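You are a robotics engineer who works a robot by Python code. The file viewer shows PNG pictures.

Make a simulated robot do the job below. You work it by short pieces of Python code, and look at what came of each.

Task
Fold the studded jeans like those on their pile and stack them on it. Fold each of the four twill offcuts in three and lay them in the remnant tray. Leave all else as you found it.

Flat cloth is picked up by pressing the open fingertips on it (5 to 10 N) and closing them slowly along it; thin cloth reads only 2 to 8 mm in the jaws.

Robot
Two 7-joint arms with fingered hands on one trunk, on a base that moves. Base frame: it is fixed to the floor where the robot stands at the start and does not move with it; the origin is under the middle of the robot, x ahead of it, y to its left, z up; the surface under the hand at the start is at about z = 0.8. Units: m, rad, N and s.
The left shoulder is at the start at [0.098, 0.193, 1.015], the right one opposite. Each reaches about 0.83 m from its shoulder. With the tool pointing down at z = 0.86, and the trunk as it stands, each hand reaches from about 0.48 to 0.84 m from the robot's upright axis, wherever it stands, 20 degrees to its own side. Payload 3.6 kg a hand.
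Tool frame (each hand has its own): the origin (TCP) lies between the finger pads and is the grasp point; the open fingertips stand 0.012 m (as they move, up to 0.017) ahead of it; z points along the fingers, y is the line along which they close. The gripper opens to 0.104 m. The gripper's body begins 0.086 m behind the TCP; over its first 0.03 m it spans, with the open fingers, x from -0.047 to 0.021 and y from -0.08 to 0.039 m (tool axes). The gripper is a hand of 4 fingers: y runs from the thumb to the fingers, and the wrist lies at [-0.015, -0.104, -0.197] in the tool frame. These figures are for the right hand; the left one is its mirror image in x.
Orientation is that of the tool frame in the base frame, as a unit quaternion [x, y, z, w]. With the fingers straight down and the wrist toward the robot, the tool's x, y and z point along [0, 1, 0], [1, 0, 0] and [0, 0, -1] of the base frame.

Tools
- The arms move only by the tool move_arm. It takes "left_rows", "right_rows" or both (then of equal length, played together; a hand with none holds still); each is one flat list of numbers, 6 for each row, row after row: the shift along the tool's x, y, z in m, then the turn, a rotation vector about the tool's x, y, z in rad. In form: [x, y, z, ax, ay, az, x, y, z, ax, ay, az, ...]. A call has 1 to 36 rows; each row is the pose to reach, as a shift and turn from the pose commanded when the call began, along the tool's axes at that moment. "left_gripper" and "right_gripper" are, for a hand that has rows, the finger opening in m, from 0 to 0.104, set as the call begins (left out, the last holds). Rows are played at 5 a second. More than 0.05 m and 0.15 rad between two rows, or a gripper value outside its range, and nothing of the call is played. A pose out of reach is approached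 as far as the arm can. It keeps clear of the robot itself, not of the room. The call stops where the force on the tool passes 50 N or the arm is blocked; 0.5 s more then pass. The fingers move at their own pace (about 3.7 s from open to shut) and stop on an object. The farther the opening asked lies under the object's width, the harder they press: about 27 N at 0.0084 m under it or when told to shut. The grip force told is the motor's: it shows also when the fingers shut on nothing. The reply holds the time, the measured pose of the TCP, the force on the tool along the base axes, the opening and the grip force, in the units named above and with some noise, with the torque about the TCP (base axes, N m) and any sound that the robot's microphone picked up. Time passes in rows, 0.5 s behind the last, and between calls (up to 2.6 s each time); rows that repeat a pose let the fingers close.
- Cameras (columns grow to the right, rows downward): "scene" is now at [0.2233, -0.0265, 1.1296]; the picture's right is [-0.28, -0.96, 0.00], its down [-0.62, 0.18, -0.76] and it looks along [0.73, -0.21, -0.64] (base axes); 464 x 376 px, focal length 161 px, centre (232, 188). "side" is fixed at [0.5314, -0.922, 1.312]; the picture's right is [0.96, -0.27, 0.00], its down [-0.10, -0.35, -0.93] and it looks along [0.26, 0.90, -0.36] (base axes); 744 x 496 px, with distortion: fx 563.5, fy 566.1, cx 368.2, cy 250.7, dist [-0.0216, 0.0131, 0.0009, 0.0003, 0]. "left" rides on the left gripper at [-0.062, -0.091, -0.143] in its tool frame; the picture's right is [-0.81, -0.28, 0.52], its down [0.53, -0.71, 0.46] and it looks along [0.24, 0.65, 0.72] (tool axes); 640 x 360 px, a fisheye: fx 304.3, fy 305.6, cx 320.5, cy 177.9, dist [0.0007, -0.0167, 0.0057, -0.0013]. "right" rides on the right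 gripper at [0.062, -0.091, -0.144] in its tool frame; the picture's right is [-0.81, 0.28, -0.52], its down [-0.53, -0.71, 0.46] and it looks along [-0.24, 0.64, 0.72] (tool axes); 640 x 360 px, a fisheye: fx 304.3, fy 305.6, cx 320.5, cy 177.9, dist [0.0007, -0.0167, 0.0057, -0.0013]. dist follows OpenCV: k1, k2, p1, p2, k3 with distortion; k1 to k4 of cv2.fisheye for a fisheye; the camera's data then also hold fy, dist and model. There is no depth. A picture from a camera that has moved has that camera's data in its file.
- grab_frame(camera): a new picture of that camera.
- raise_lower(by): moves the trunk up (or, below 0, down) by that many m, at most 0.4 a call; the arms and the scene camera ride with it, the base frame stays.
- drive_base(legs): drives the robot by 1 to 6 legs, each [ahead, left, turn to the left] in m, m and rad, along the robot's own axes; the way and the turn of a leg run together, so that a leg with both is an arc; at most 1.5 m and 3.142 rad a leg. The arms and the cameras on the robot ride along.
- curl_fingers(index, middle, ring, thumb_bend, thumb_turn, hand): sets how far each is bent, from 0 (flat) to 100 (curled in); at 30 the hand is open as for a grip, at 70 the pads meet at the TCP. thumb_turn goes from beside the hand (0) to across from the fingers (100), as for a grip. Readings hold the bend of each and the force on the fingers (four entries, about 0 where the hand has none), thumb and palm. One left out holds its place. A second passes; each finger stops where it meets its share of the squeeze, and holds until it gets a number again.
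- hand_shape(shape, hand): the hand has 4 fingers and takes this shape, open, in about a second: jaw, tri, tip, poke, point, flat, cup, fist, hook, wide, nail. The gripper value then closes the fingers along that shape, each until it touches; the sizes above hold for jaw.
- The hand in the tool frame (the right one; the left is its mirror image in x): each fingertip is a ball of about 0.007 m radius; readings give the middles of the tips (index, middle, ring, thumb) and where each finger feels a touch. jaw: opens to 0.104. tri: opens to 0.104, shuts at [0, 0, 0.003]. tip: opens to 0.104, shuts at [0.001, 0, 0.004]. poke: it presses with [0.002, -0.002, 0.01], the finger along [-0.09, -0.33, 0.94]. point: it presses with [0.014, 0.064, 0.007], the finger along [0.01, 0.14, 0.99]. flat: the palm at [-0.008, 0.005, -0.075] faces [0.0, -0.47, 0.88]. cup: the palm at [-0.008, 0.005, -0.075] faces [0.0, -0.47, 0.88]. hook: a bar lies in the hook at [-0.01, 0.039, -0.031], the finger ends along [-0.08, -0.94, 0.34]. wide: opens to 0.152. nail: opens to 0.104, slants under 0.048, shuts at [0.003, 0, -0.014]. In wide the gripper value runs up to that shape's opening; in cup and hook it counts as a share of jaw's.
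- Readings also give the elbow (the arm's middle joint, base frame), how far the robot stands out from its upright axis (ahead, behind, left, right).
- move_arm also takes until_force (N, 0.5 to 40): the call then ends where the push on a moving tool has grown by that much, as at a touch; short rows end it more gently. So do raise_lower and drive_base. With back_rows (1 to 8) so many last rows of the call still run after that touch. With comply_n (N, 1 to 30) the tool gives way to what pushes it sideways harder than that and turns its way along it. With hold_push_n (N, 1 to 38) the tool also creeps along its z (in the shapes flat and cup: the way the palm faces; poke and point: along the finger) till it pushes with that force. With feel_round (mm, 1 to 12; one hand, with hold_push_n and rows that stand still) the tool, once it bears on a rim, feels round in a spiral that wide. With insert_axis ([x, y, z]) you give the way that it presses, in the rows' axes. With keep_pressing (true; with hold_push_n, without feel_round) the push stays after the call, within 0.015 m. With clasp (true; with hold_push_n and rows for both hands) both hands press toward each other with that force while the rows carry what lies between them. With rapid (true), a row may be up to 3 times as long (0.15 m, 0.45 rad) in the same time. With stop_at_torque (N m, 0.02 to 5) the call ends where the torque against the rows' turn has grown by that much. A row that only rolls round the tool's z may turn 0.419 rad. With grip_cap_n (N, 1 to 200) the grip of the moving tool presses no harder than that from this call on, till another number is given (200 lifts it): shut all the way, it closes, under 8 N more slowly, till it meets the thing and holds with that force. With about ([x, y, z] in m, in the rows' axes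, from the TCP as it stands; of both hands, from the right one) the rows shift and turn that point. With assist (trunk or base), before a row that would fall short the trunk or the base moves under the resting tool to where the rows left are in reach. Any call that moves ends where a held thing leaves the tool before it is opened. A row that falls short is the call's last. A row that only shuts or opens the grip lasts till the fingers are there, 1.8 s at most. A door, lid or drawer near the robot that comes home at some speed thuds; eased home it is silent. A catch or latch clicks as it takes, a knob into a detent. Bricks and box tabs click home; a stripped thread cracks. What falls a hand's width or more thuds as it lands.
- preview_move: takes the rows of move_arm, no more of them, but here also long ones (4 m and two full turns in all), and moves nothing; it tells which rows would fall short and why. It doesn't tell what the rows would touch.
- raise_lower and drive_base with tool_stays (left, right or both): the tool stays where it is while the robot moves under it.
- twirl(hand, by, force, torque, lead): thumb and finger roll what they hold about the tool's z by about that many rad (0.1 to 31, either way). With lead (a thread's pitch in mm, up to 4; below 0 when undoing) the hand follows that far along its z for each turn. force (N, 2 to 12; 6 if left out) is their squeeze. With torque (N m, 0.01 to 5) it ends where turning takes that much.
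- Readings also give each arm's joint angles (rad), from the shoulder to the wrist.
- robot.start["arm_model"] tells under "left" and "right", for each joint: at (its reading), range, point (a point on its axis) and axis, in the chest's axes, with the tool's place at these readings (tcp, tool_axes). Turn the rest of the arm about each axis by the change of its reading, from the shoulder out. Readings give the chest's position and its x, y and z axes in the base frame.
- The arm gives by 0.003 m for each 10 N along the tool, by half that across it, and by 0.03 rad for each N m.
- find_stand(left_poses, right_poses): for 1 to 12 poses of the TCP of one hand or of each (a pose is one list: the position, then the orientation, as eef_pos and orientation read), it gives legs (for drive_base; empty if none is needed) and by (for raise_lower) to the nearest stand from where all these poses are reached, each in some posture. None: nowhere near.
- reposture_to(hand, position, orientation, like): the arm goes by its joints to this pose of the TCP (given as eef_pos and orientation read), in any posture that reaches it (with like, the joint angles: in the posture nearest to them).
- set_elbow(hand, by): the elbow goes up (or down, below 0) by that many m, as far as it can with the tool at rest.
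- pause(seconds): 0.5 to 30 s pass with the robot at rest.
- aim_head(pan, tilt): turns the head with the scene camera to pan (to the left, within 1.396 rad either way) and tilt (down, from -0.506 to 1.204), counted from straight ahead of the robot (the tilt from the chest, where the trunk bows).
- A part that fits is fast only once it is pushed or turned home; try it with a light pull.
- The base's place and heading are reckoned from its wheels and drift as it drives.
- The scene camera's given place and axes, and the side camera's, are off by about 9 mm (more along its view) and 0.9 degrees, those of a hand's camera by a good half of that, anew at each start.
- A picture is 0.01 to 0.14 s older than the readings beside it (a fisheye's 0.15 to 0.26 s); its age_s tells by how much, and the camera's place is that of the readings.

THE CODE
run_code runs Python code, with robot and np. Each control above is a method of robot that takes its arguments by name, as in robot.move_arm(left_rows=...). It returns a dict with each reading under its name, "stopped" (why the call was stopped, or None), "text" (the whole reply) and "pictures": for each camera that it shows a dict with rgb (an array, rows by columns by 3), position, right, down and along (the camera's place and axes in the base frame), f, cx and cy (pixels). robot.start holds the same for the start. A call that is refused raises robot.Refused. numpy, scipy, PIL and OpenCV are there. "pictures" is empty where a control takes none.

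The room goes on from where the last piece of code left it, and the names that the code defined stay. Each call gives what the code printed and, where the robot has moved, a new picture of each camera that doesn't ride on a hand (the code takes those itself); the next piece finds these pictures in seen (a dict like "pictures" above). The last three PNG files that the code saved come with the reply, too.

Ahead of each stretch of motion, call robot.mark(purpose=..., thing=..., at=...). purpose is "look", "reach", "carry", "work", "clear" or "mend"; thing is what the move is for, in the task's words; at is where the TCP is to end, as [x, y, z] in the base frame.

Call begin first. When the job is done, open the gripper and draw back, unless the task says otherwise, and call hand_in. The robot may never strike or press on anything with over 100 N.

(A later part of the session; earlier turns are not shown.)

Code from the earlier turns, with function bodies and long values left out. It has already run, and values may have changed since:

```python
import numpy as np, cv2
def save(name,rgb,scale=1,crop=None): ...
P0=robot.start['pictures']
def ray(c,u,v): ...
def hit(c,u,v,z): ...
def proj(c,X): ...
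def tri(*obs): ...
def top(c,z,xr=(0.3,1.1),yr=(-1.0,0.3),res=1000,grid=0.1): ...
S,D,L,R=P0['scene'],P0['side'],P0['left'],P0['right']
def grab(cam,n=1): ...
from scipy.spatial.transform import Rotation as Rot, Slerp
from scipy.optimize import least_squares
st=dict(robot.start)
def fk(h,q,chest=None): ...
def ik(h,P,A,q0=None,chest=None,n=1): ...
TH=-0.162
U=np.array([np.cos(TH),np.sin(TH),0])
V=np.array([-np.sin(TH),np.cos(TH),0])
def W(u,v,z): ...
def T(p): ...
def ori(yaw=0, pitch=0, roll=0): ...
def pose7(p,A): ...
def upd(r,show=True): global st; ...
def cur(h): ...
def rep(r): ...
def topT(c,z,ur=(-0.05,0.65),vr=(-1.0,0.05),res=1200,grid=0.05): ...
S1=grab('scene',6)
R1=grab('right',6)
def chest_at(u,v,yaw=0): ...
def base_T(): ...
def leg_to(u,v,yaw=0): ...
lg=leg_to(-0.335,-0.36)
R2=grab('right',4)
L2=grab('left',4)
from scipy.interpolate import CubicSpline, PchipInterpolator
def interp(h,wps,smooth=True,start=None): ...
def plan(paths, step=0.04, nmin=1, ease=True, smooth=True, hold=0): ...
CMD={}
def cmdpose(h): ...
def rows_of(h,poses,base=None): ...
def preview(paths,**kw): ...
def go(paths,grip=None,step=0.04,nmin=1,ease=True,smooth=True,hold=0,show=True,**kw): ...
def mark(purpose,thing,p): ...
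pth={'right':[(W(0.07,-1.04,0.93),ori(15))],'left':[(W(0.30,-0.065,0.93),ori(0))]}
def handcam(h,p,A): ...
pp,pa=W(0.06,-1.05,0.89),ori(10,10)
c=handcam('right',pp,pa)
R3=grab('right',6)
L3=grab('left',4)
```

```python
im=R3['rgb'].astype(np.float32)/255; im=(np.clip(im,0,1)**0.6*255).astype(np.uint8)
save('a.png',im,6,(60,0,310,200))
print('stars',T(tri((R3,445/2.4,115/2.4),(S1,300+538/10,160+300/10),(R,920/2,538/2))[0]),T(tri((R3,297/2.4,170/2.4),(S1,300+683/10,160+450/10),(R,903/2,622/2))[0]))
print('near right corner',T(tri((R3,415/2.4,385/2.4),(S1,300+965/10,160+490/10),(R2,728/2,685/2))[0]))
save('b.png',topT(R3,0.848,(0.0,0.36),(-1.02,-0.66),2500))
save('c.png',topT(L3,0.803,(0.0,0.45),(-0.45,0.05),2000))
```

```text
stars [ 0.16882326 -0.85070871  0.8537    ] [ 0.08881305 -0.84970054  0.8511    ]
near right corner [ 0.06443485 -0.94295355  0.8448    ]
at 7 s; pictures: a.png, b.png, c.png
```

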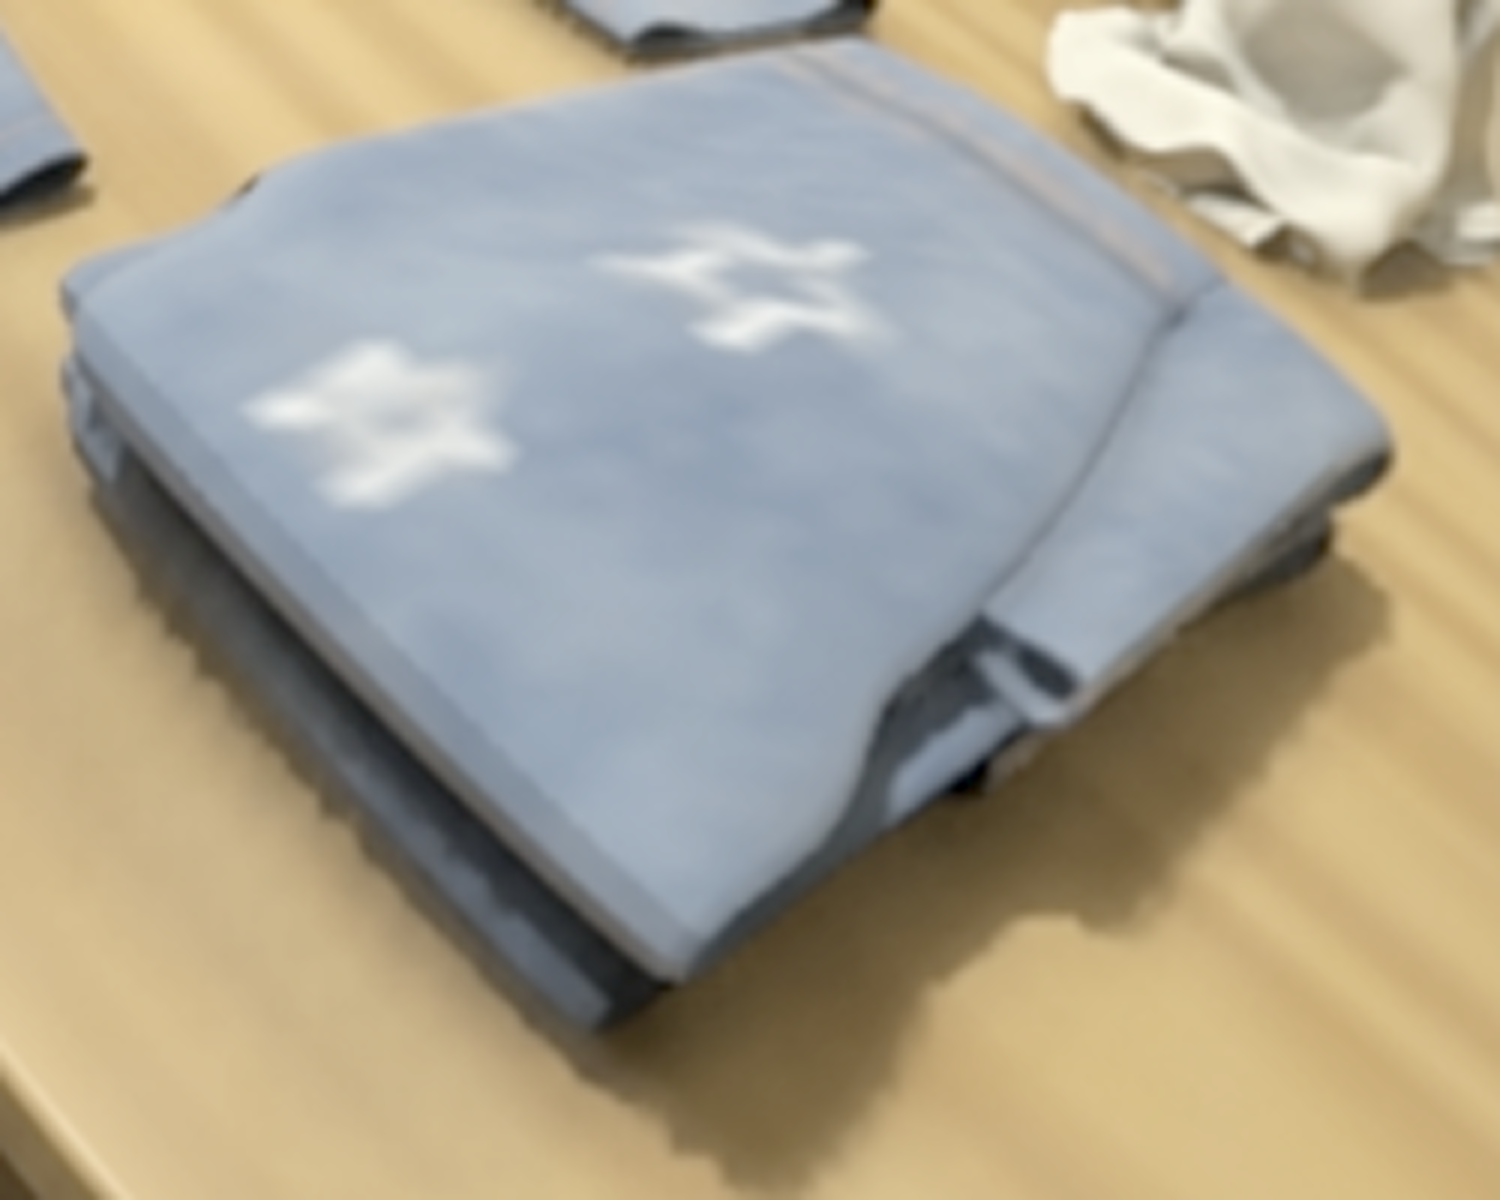

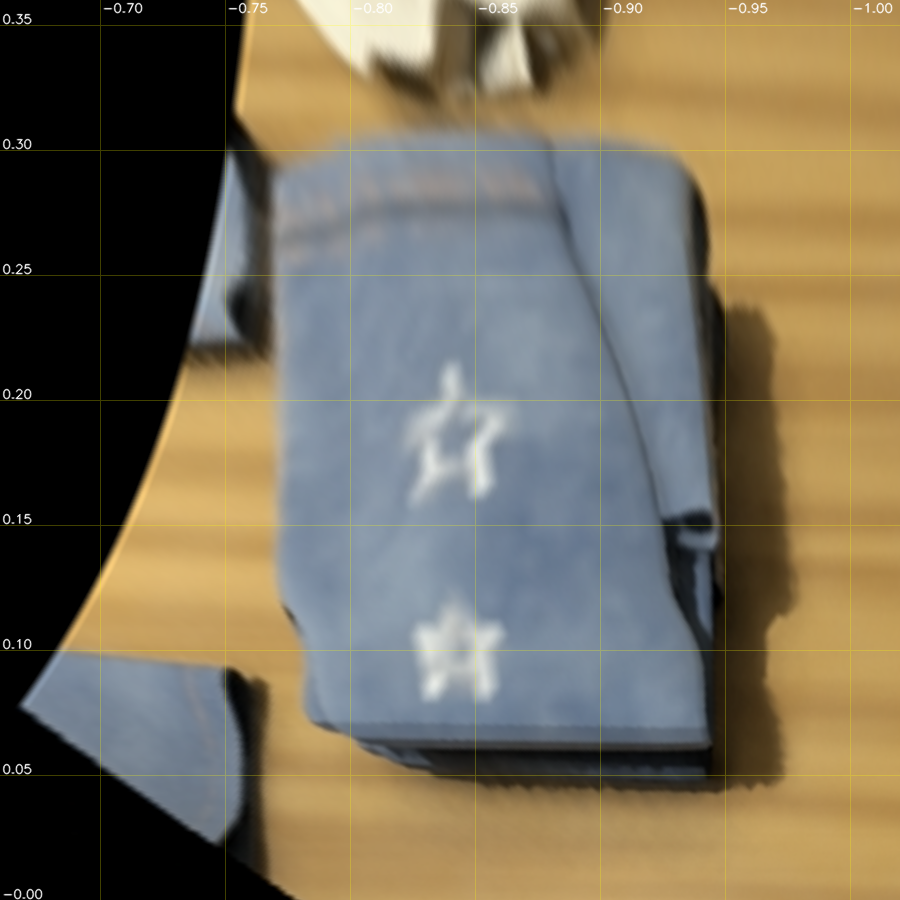

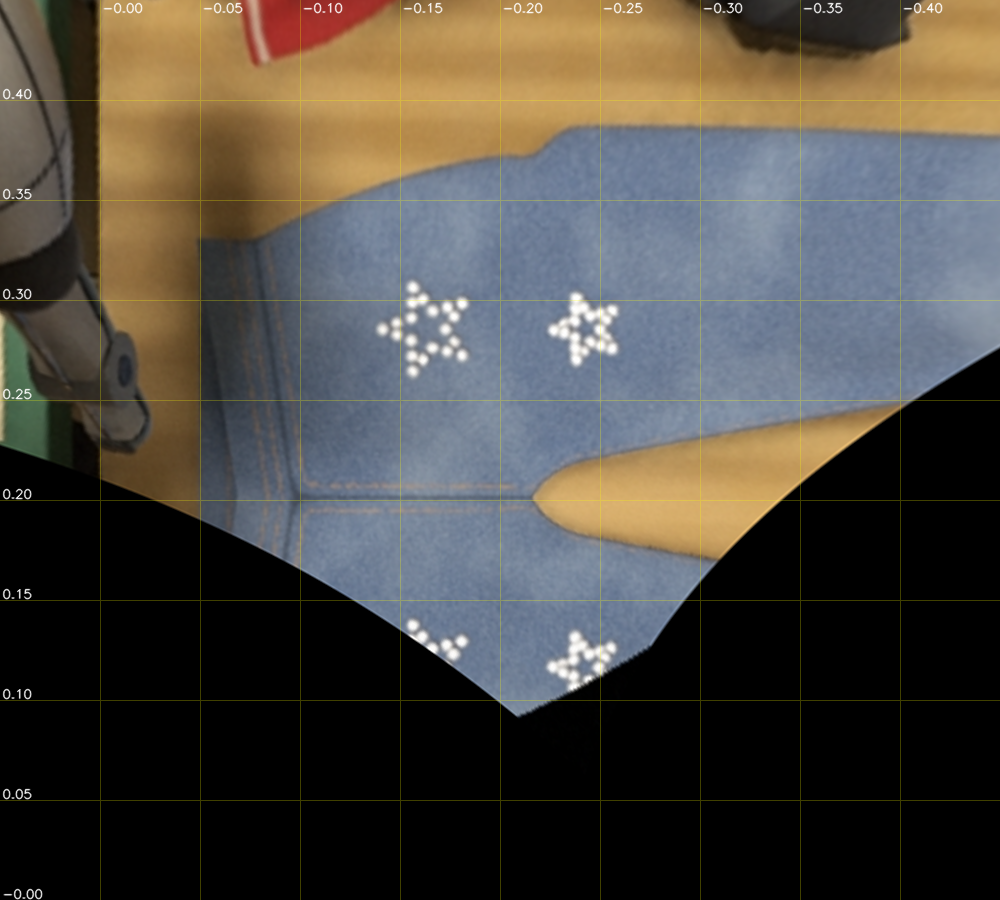

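```python
S2=grab('scene',6); D2=grab('side',4)
def starc(c,u,v,rad):
    im=c['rgb'].astype(float); 
    for _ in range(3):
        x0,x1,y0,y1=int(max(0,u-rad)),int(u+rad+1),int(max(0,v-rad)),int(v+rad+1)
        w=im[y0:y1,x0:x1,0]; w=np.clip(w-np.median(w)-15,0,None); ys,xs=np.mgrid[y0:y0+w.shape[0],x0:x0+w.shape[1]]
        u,v=(w*xs).sum()/w.sum(),(w*ys).sum()/w.sum()
    return u,v
stars={'bn':W(0.117,-0.163,0.803),'sn':W(0.117,-0.242,0.803),'bf':W(0.285,-0.163,0.803),'sf':W(0.285,-0.242,0.803)}
cams={'S':(S,'scene'),'S1':(S1,'scene'),'S2':(S2,'scene'),'D':(D2,'side'),'L':(L,'left'),'L2':(L2,'left'),'L3':(L3,'left'),'R':(R,'right'),'R1':(R1,'right'),'R2':(R2,'right'),'R3':(R3,'right')}
OBS=[]
for n,(c,k) in cams.items():
    for s,X in stars.items():
        uv=proj(c,X); rad=np.linalg.norm(proj(c,X+0.036*V)-uv); rad=max(rad,np.linalg.norm(proj(c,X+0.036*U)-uv))
        if n=='D': rad=11
        H,Wd=c['rgb'].shape[:2]
        if rad*0.8<uv[0]<Wd-rad*.8 and rad*.8<uv[1]<H-rad*.8 and n!='R3':
            u,v=starc(c,*uv,rad*0.9); OBS.append((n,s,u,v)); print(n,s,uv.round(1),round(u,1),round(v,1))
save('a.png',S2['rgb'],3)
for h,c in(('right',R3),('left',L3)):
    p,a=cur(h); print(h,(proj(c,[p+a@np.array(t) for t in st[h+'_fingertips']])).round(1).tolist())
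save('b.png',R3['rgb'],6,(270,120,420,360))
```

```text
S bn [170.1 201.1] 169.3 203.0
S sn [197.9 198.8] 197.5 200.3
S bf [177.9 168.9] 173.9 162.8
S sf [199.8 167.5] 199.5 167.9
S1 bn [180.3 223.7] 180.6 225.3
S1 sn [202.3 221.6] 202.6 223.2
S1 bf [185. 193.] 184.7 193.9
S1 sf [203.  191.6] 203.2 192.1
S2 bn [129.6 273.5] 128.0 277.2
S2 sn [159.3 265.5] 158.5 268.7
S2 bf [138.3 226.1] 137.5 227.3
S2 sf [161.6 221.2] 161.2 222.6
D bn [257.3 320.5] 254.5 320.5
D sn [254.3 341.6] 251.6 342.0
D bf [345.3 315.8] 344.5 316.7
D sf [348.7 336.1] 347.5 337.2
L bn [434.7 206.4] 436.7 206.8
L sn [497.8 176.8] 499.0 177.8
L bf [392.1 107.1] 392.4 106.9
L sf [440.3  82.9] 440.9 82.2
L2 bf [367.8 272.1] 367.8 269.1
L2 sf [409.4 248.6] 409.1 245.8
L3 bf [469.9 217.7] 469.8 217.2
L3 sf [531.  174.4] 530.9 173.7
R bn [110.4  32.4] 116.6 32.0
R sn [137.3  57.3] 142.9 56.6
R sf [208.6  23.4] 214.5 23.3
R1 bn [107.4  93.9] 112.8 93.4
R1 sn [130.9 117.9] 135.3 117.2
R1 bf [166.5  58.5] 170.9 57.9
R1 sf [189.5  78.4] 194.4 77.8
R2 bn [ 18.3 103.4] 20.8 104.2
R2 sn [ 39.1 123.2] 43.7 122.4
R2 bf [75.1 55.1] 80.9 53.2
R2 sf [97.  70.8] 98.3 64.8
right [[334.3, 163.4], [352.9, 176.7], [374.2, 186.4], [287.4, 329.0]]
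left [[305.2, 164.1], [286.6, 175.8], [266.9, 184.3], [352.1, 329.2]]
at 7 s; pictures: a.png, b.png
```

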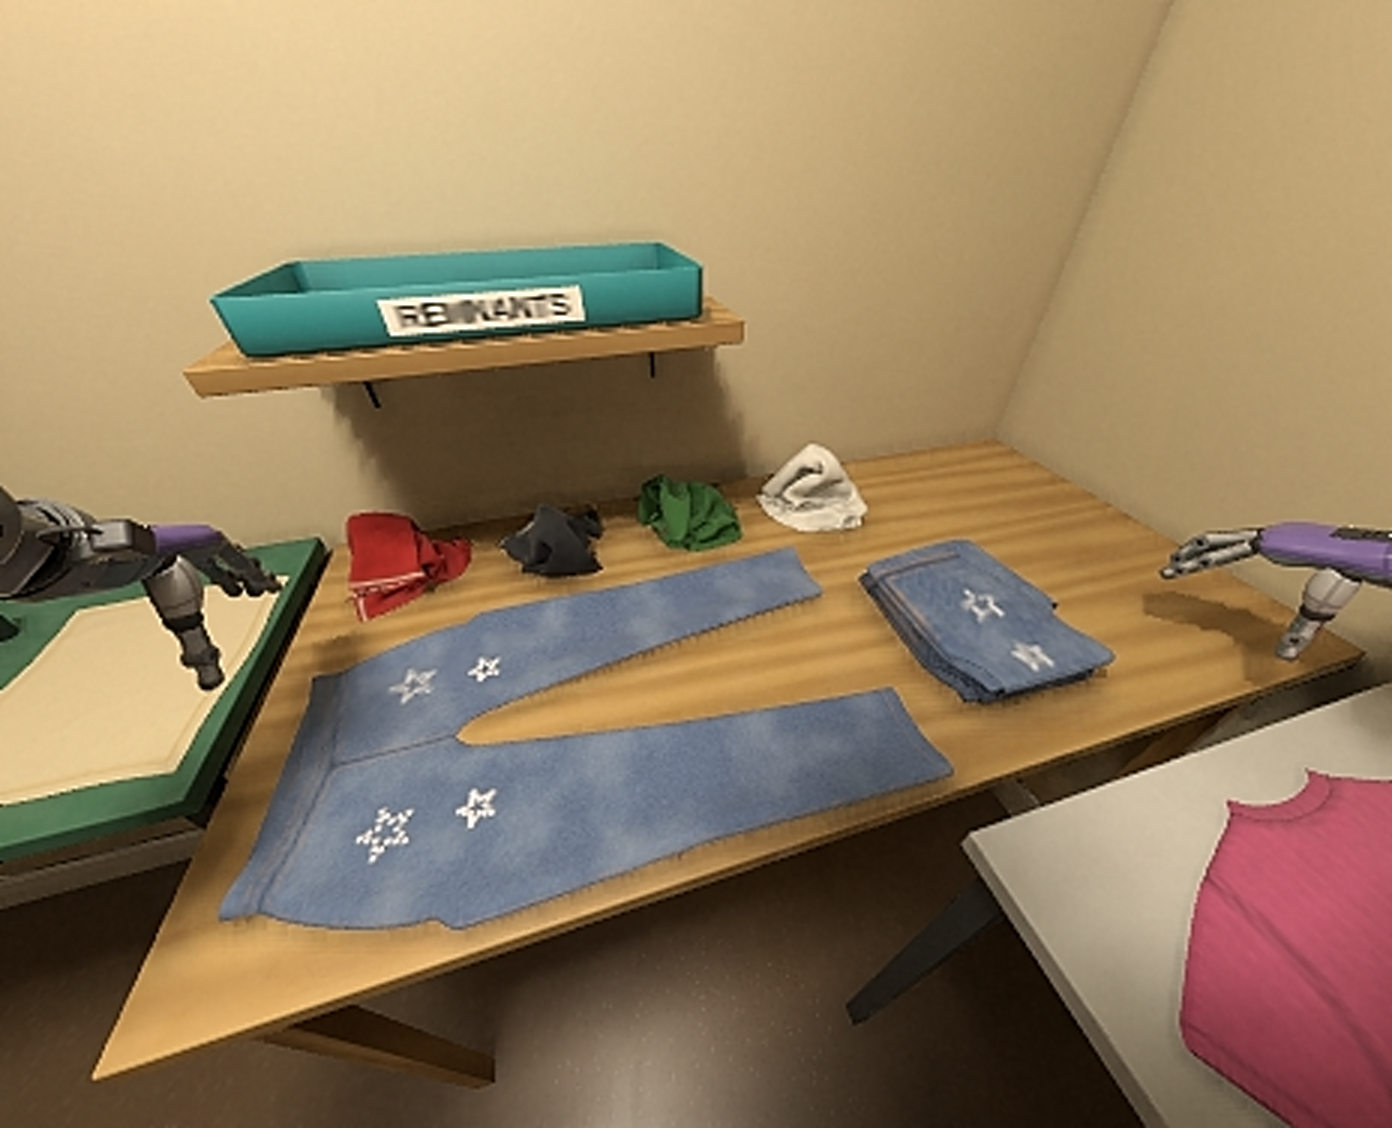

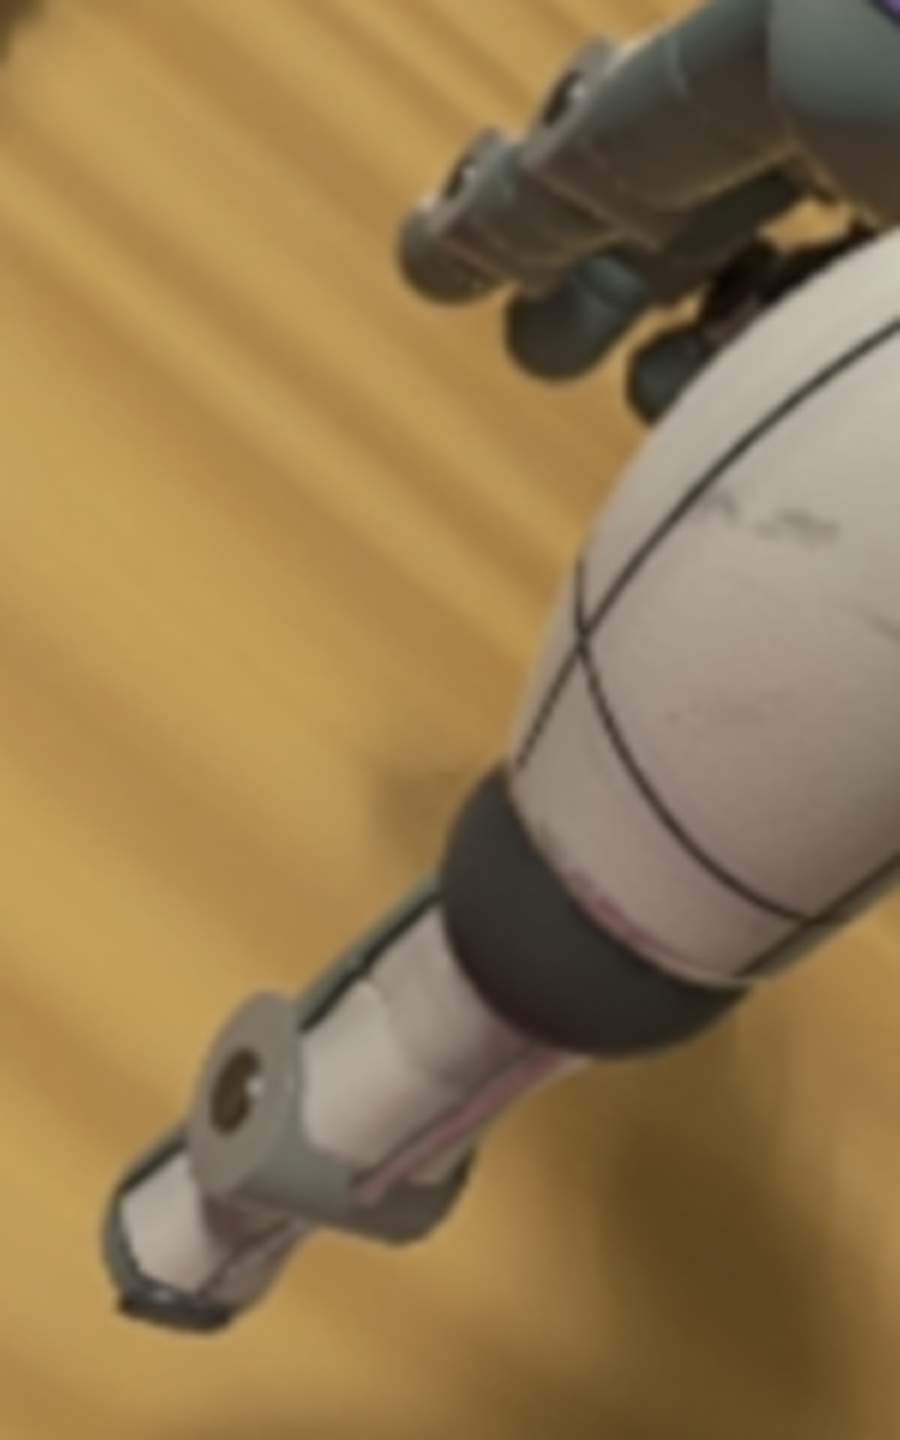

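```python
bad={('S','bf'),('R2','sf'),('R2','bn')}
OB=[o for o in OBS if (o[0],o[1]) not in bad]
def add(n,s,u,v,k): OB.append((n,s,u/k-0.5+0.5/k,v/k-0.5+0.5/k))
for a in [('S','tc',254,742,3),('D','tc',413,577,2),('L','tc',652,692,2),('R','tc',50,43,2),('R1','tc',65,159,2),('S2','tc',92,1076,3),
 ('S','tfl',409,70,3),('D','tfl',820,219,2),('S2','tfl',211,297,3),('L2','tfl',312,190,2),
 ('S','sfr',915,139,3),('D','sfr',962,438,2),('S2','sfr',745,322,3),
 ('S','sfl',378,148,3),('D','sfl',797,267,2),('S2','sfl',183,372,3),
 ('S','sfrb',910,167,3),('D','sfrb',961,476,2),('S2','sfrb',743,343,3),('R1','sfrb',871,133,2),('R2','sfrb',690,22,2),
 ('S','cr',575,548,3),('S2','cr',456,735,3),('L','cr',901,263,2),('L2','cr',836,599,2),('L3','cr',1118,514,2),('R','cr',343,63,2),('R1','cr',316,180,2),('R2','cr',134,177,2),
 ('S','pb',1153,486,3),('S2','pb',981,604,3),('R','pb',920,538,2),('R3','pb',445,115,2.4),('S1','pb',3538,1900,10),
 ('S2','ps',1031,655,3),('R','ps',903,622,2),('R3','ps',297,170,2.4),('S1','ps',3683,2050,10),('R1','ps',771,650,2),
 ('S','hfo',920,439,3),('S2','hfo',793,547,3),('R2','hfo',594,305,2),('L2','hfo',1138,140,2),
 ('S','hfi',953,479,3),('S2','hfi',822,594,3),('R2','hfi',561,377,2),('L2','hfi',1211,207,2),('R1','hfi',708,423,2),
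 ('S','hni',1043,559,3),('S2','hni',893,687,3),('R2','hni',490,522,2),('R1','hni',641,546,2),('R3','hni',178,63,2.4),
 ('S','wf',443,495,3),('S2','wf',313,677,3),('L','wf',642,241,2),('L3','wf',719,481,2),('R1','wf',311,51,2),('R2','wf',134,49,2),('D','wf',720,576,2),
 ]: add(*a)
names=sorted({o[1] for o in OB}); kinds=['scene','side','left','right']
def fixc(c,x):
    c=dict(c); M=np.array([c['right'],c['down'],c['along']]).T
    c['position']=np.array(c['position'])+M@x[:3]; M=M@Rot.from_rotvec(x[3:6]).as_matrix()
    c['right'],c['down'],c['along']=M.T; return c
X0=np.array([tri(*[(cams[o[0]][0],o[2],o[3]) for o in OB if o[1]==s])[0] for s in names])
tipobs={'right':[(344.3,162.2),(362.2,174.8),None,(299.5,328)],'left':[(307,163.8),None,None,(352.8,329.5)]}
tipsW={h:[cur(h)[0]+cur(h)[1]@np.array(t) for t in st[h+'_fingertips']] for h in('left','right')}
def res(x,det=False):
    C={k:x[6*i:6*i+6] for i,k in enumerate(kinds)}; od=x[24:27]; X=x[27:].reshape(-1,3); r=[]
    cf={n:fixc(c,C[k]) for n,(c,k) in cams.items()}
    for n,s,u,v in OB:
        P=X[names.index(s)]
        if n in('S','S1','L','R','R1','D'): P=Rot.from_euler('z',od[2]).apply(P)+np.r_[od[:2],0]
        r+=list((proj(cf[n],P)-[u,v])/0.8)
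    for h,n in(('right','R3'),('left','L3')):
        for t,o in zip(tipsW[h],tipobs[h]):
            if o: r+=list((proj(cf[n],t)-o)/2.0)
    for k in kinds:
        f=1 if k in('scene','side') else .6; r+=list(C[k][:3]/(0.007*f))+list(C[k][3:]/(0.011*f))
    r+=list(od/np.array([.003,.003,.004]))
    return np.array(r)
sol=least_squares(res,np.r_[np.zeros(27),X0.ravel()],loss='soft_l1')
CAL={k:sol.x[6*i:6*i+6] for i,k in enumerate(kinds)}; print({k:v.round(4).tolist() for k,v in CAL.items()},sol.x[24:27].round(4))
rr=res(sol.x); print('rms',np.sqrt(np.mean(rr[:2*len(OB)]**2))*0.8, rr[2*len(OB):2*len(OB)+10].round(1))
for s,X in zip(names,sol.x[27:].reshape(-1,3)): print(s,T(X).round(4))
```

```text
{'scene': [0.003, -0.0013, 0.0126, -0.0007, -0.0084, 0.0048], 'side': [0.0021, -0.0009, 0.0043, -0.0024, 0.0008, -0.0008], 'left': [-0.001, -0.0016, 0.0013, -0.0108, 0.0014, -0.0027], 'right': [-0.0051, 0.0009, -0.001, 0.0005, -0.0083, -0.0054]} [-0.0007  0.0009 -0.0004]
rms 0.4738369534451041 [-0.2  0.1  0.   0.5 -0.2 -0.6 -0.4 -0.4  0.3  0.1]
bf [ 0.2871 -0.1621  0.7992]
bn [ 0.1164 -0.1643  0.8015]
cr [ 0.202  -0.2168  0.7987]
hfi [ 0.2879 -0.6946  0.802 ]
hfo [ 0.3865 -0.692   0.8088]
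hni [ 0.1193 -0.6921  0.8078]
pb [ 0.1713 -0.8415  0.8478]
ps [ 0.0902 -0.8408  0.8458]
sf [ 0.2871 -0.2419  0.8   ]
sfl [ 0.3995 -0.0803  1.1326]
sfr [ 0.3983 -0.5994  1.1337]
sfrb [ 0.3991 -0.6003  1.1132]
sn [ 0.1166 -0.2423  0.8011]
tc [ 0.0029 -0.      0.7977]
tfl [ 0.4119 -0.1263  1.1841]
wf [ 0.327  -0.0494  0.8057]
at 7 s; pictures: none, as the robot has not moved
```

```python
def grab(cam,n=3):
    ims=[]
    for i in range(n):
        c=robot.grab_frame(camera=cam)['pictures'][cam]; ims.append(c['rgb'].astype(np.float32))
    c=dict(c); c['rgb']=np.clip(np.mean(ims,0),0,255).astype(np.uint8); return fixc(c,CAL[cam])
CF={n:fixc(c,CAL[k]) for n,(c,k) in cams.items()}
ZT=0.798
save('a.png',topT(CF['R3'],0.847,(0.0,0.36),(-1.02,-0.66),2500))
save('b.png',topT(CF['S2'],0.802,(-0.03,0.45),(-0.8,0.02),1700))
save('c.png',topT(CF['R2'],0.802,(-0.03,0.45),(-0.8,0.02),1700))
```

```text
at 7 s; pictures: a.png, b.png, c.png
```

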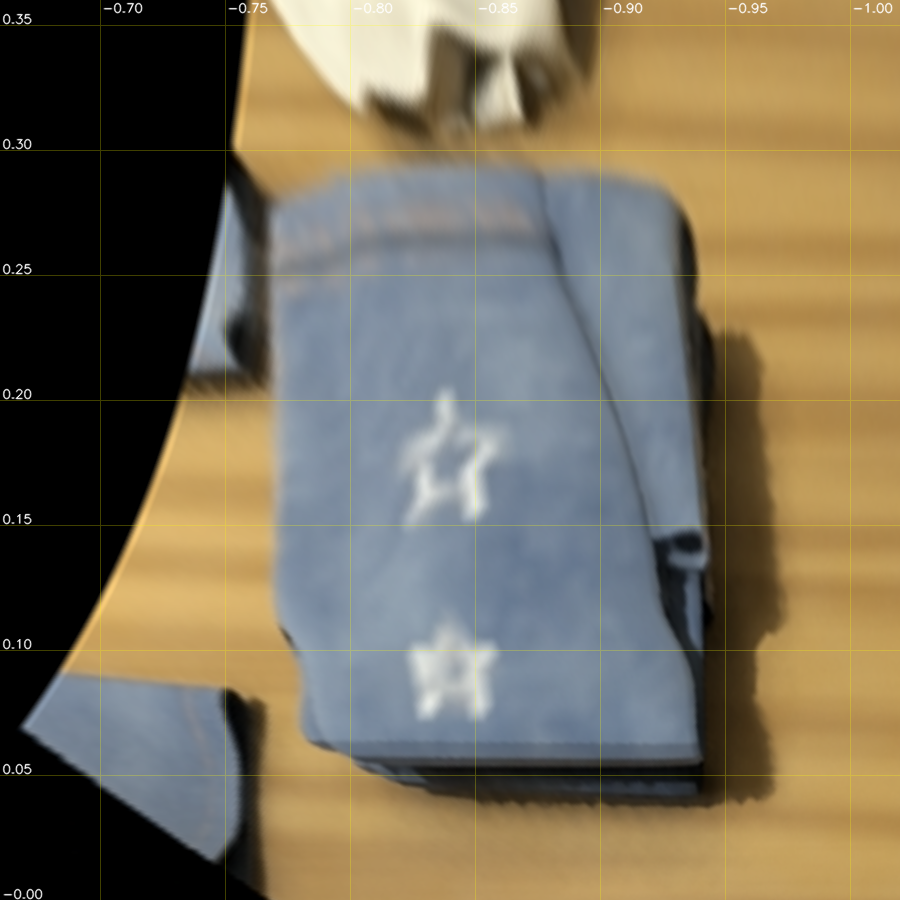

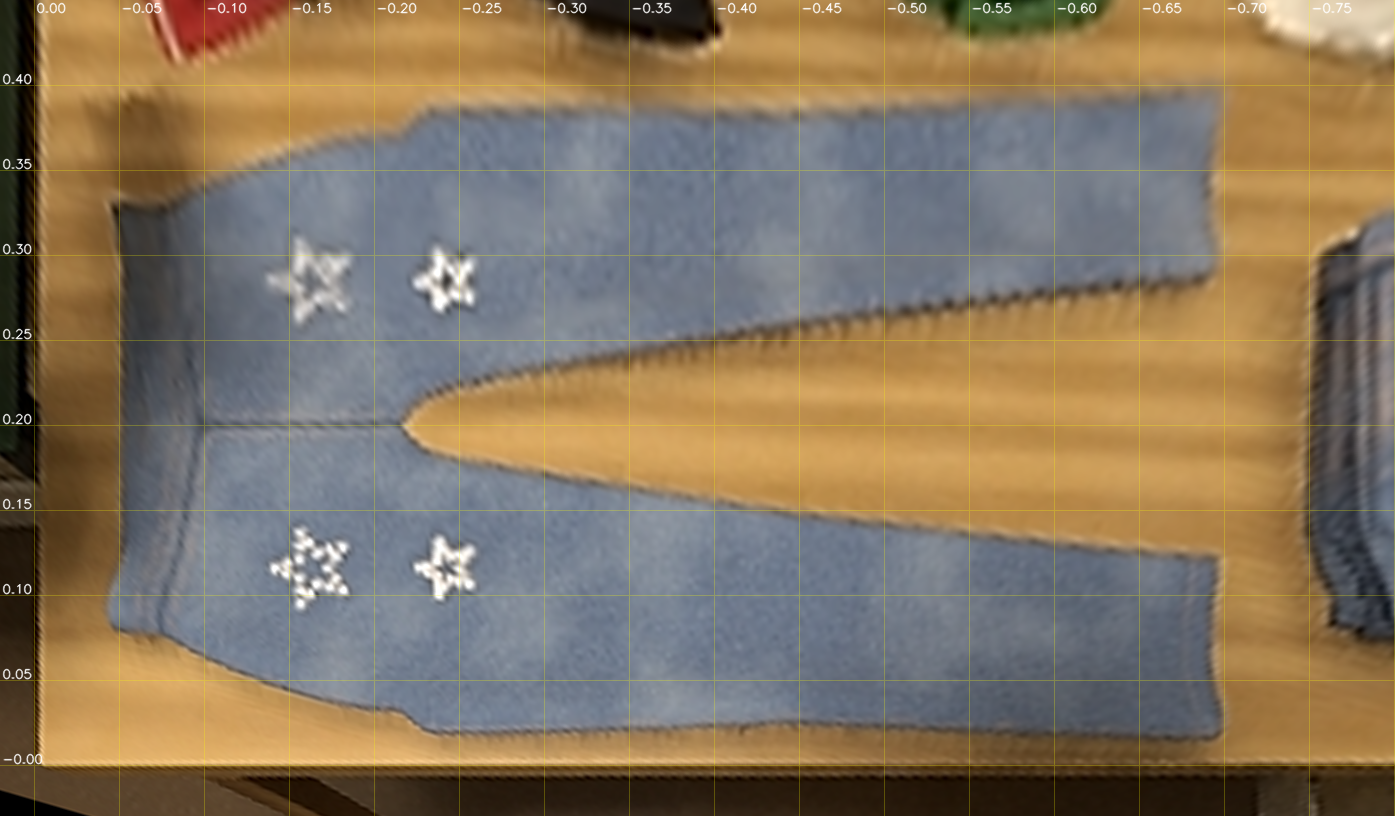

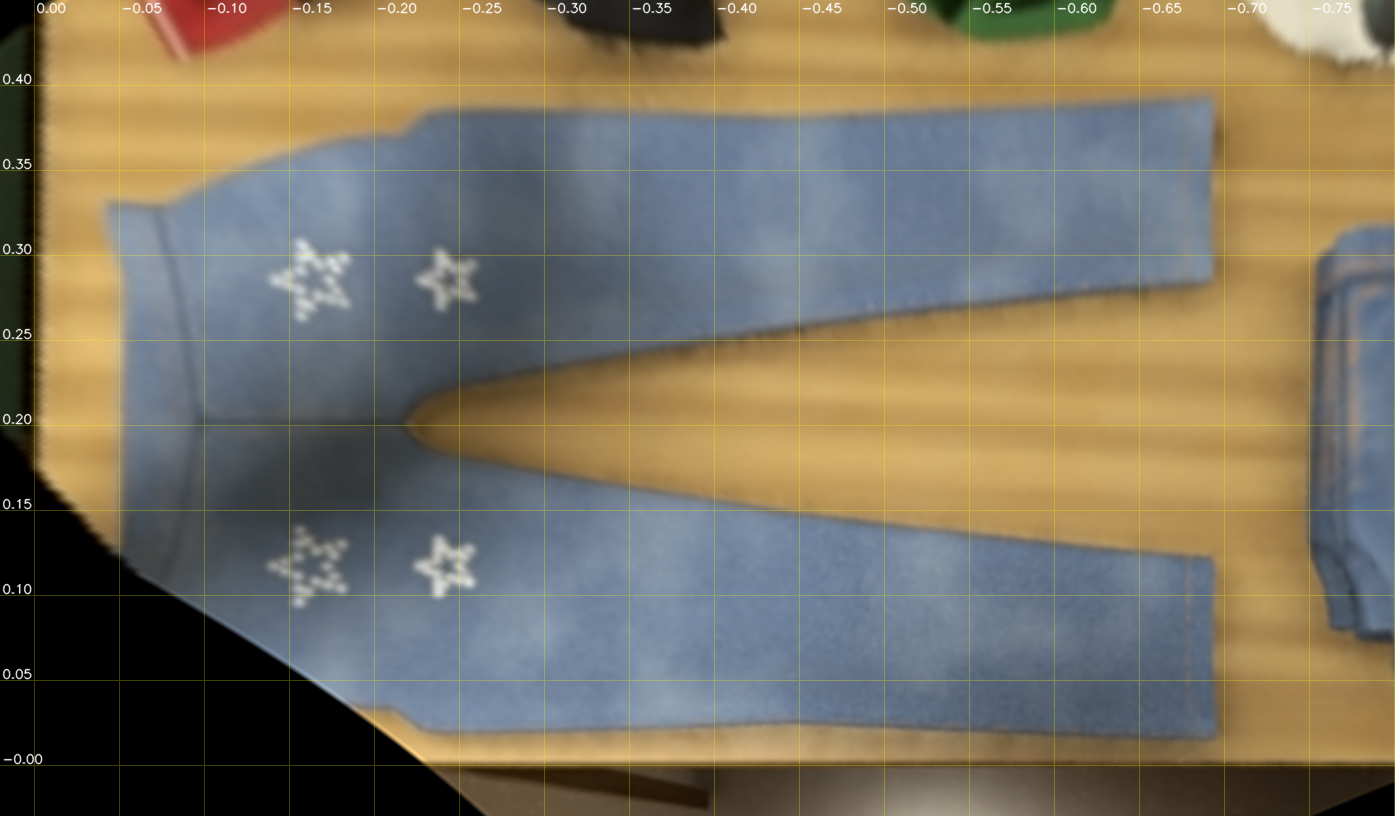

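```python
gl=np.array([0.337-0.031,-0.095]); gr=np.array([0.386-0.031,-0.652])
pth={'right':[(W(0.2,-0.80,0.93),ori(3,3)),(W(*gr,0.835),ori(0))],'left':[(W(0.295,-0.087,0.89),ori(0)),(W(*gl,0.835),ori(0))]}
mark('reach','studded jeans',W(*gr,0.835))
r=go(pth,grip={'left':0.046,'right':0.046})
print(st['left_fingertips'],st['right_fingertips'])
def both(n=3,s=2):
    global Lc,Rc
    Lc=grab('left',n); Rc=grab('right',n); save('a.png',Lc['rgb'],s); save('b.png',Rc['rgb'],s)
both()
```

```text
t 10.3 stopped: None
  left uvz [ 0.307 -0.096  0.835] F [0.2, 0.2, 0.1] w 0.0458 g 0.1 q [1.38, 0.76, -0.88, 1.44, 0.74, -1.1, 0.56] elb [-0.06  0.03  1.02]
  right uvz [ 0.355 -0.652  0.834] F [0.6, -0.1, -0.1] w 0.0458 g 0.1 q [1.74, 0.73, -1.4, 1.09, 1.09, -0.82, 0.48] elb [-0.03 -0.74  1.08]
   ["left joints allow a turn about the tool's z of: [1.222, -1.745]", "right joints allow a turn about the tool's z of: [1.396, -0.698]"]
  err right [-0.0003 -0.     -0.0008] 0.003
  err left [ 0.0007 -0.001   0.    ] 0.006
[[-0.0057, 0.0303, 0.0034], [0.0108, 0.03, 0.0036], [0.0268, 0.0305, -0.0002], [-0.0006, -0.0306, 0.0024]] [[0.0056, 0.0298, 0.0034], [-0.0109, 0.03, 0.0037], [-0.0272, 0.0297, -0.0008], [0.0007, -0.0309, 0.0033]]
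at 10 s; pictures: scene, side, a.png, b.png
```

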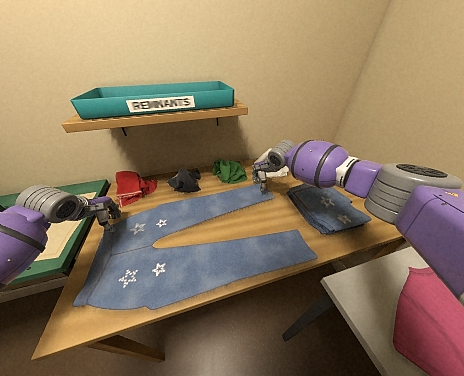

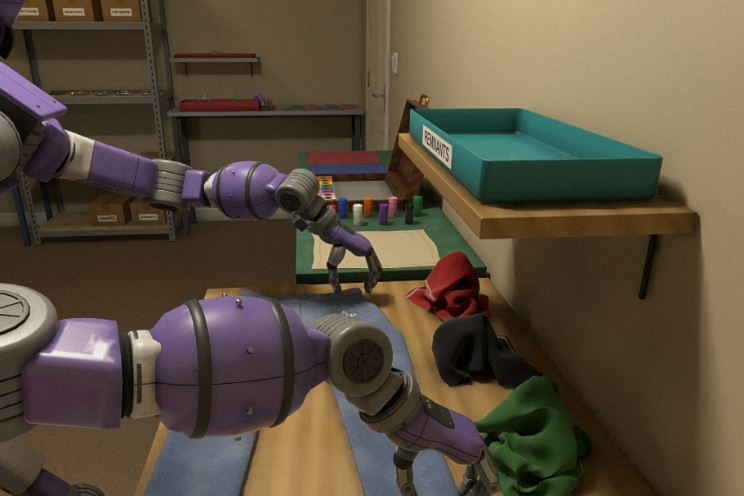

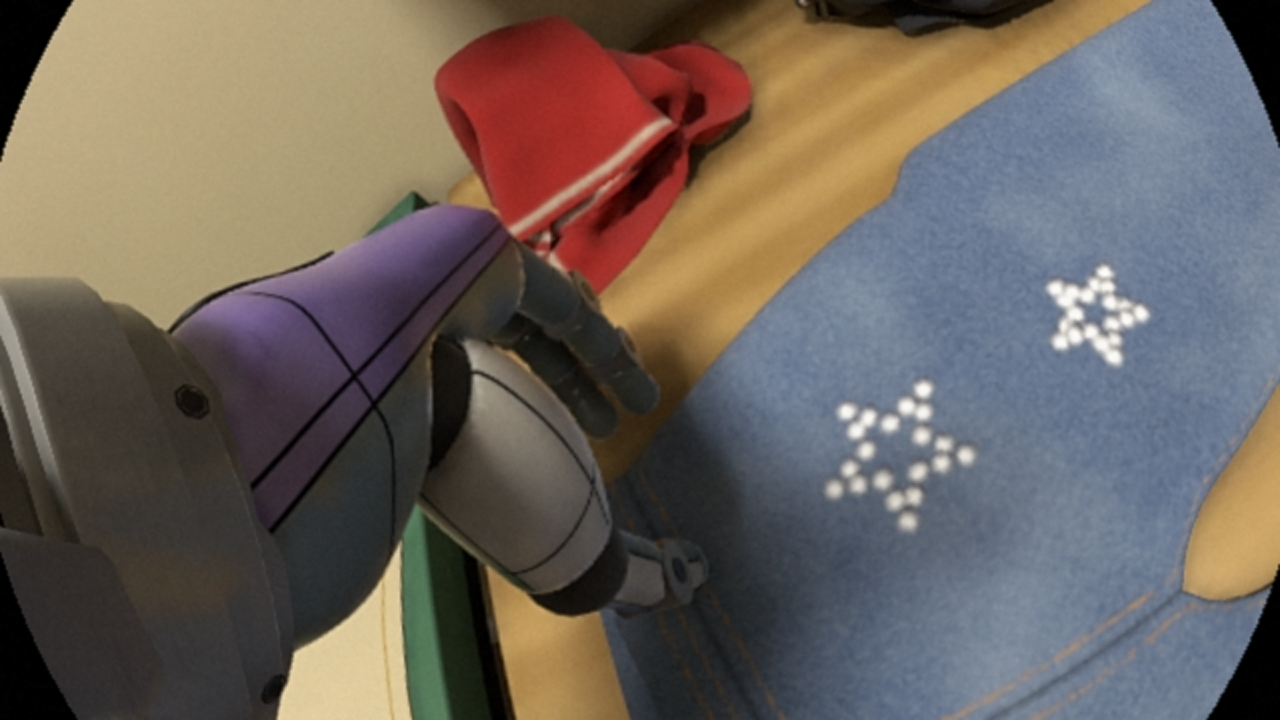

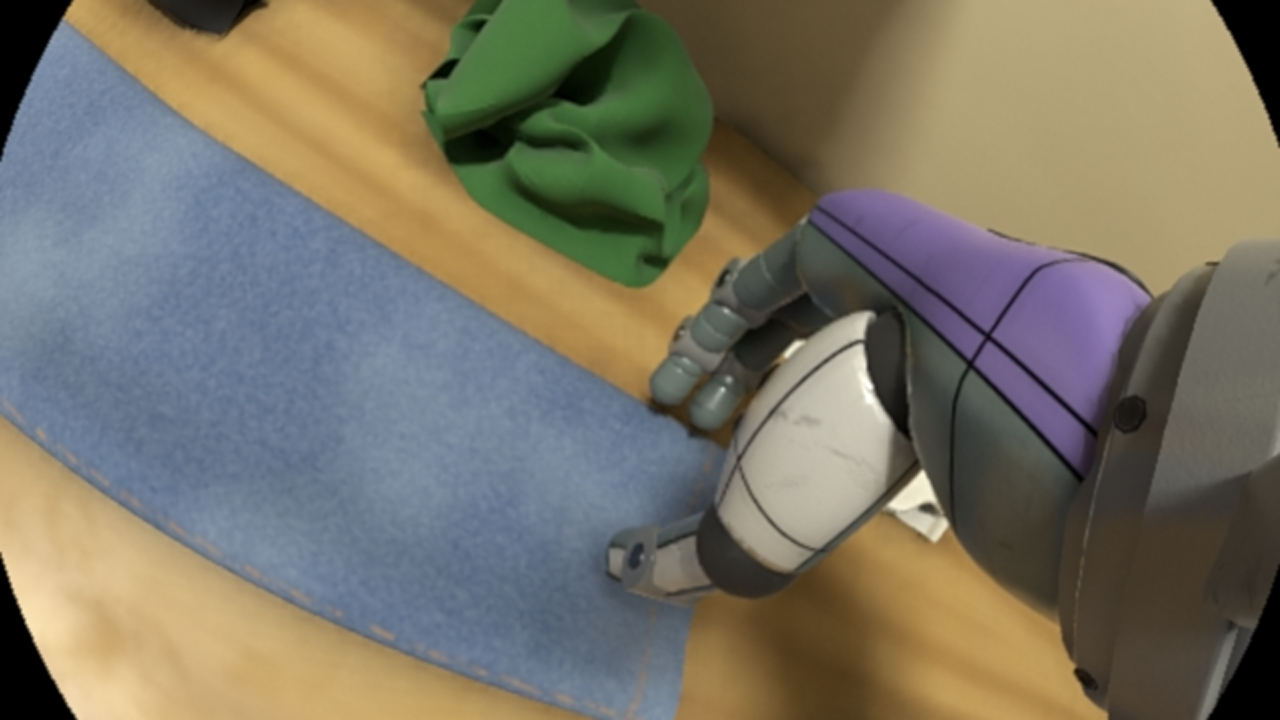

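```python
def press(tg,n=7,rows=4,show=True):
    # tg: hand -> (pos,A), just above the cloth
    r=go({h:[t] for h,t in tg.items()},step=0.012,show=False)
    r=upd(robot.move_arm(**{h+'_rows':[0.]*6*rows for h in tg},hold_push_n=n),show); return r
def shut(hands,w,n=7,slide=-1.0,extra=4,show=True,to=0.0,**kw):
    k=int(np.ceil(w/0.0056)); rows=[]
    for i in range(1,k+extra+1): rows+=[0,slide*w/2*min(1,i/k),0,0,0,0]
    a={h+'_rows':[float(x) for x in rows] for h in hands}; a.update({h+'_gripper':to for h in hands})
    r=upd(robot.move_arm(**a,hold_push_n=n,**kw),show)
    if show: print({h:(st[h+'_finger forces'],st[h+'_fingertips']) for h in hands})
    return r
mark('reach','studded jeans',W(gr[0]-0.004,gr[1],0.811))
r=press({'left':(W(gl[0]-0.006,gl[1],0.813),ori(0)),'right':(W(gr[0]-0.004,gr[1],0.813),ori(0))})
print(st['left_finger forces'],st['right_finger forces'])
r=shut(['left','right'],0.046)
both()
```

```text
t 12.3 stopped: None
  left uvz [ 0.3   -0.095  0.815] F [1.1, -0.7, 6.8] w 0.0448 g 0.1 q [1.36, 0.77, -0.91, 1.44, 0.73, -1.04, 0.59] elb [-0.07  0.03  1.01]
  right uvz [ 0.352 -0.653  0.814] F [0.6, 0.0, 5.5] w 0.0467 g 0.1 q [1.7, 0.72, -1.4, 1.07, 1.07, -0.78, 0.49] elb [-0.03 -0.74  1.07]
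   ['left_mean force: [0.9, -0.51, 5.87]', 'right_mean force: [0.89, 0.12, 5.54]', "left joints allow a turn about the tool's z of: [1.222, -1.745]", "right joints allow a turn about the tool's z of: [1.396, -0.698]"]
[0.0, 0.0, 0.0, 0.0, 0.0, 0.1] [0.1, 0.0, 0.1, 0.0, 0.0, 0.0]
t 15.4 stopped: None
  left uvz [ 0.277 -0.096  0.816] F [-0.4, -2.2, 7.0] w 0.0 g 26.4 q [1.31, 0.83, -0.9, 1.56, 0.72, -1.06, 0.63] elb [-0.09  0.05  1.01]
  right uvz [ 0.329 -0.651  0.814] F [0.9, 0.8, 6.7] w 0.0 g 27.2 q [1.68, 0.8, -1.4, 1.23, 1.0, -0.8, 0.6] elb [-0.04 -0.76  1.07]
   ['left_mean force: [0.41, -2.14, 7.23]', 'right_mean force: [1.77, 0.82, 7.7]', "left joints allow a turn about the tool's z of: [1.571, -2.094]", "right joints allow a turn about the tool's z of: [1.571, -0.873]"]
{'left': ([0.1, 0.1, 0.0, 0.0, 0.0, 0.0], [[-0.0063, 0.0072, 0.0046], [0.0133, 0.0029, 0.0037], [0.0278, 0.0002, 0.0014], [-0.0002, -0.0082, 0.0039]]), 'right': ([0.0, 0.0, 0.0, 0.1, 0.0, 0.1], [[0.0059, 0.0043, 0.0053], [-0.0089, 0.0043, 0.0035], [-0.0268, 0.0007, 0.0009], [0.0003, -0.0102, 0.0032]])}
at 15 s; pictures: scene, side, a.png, b.png
```

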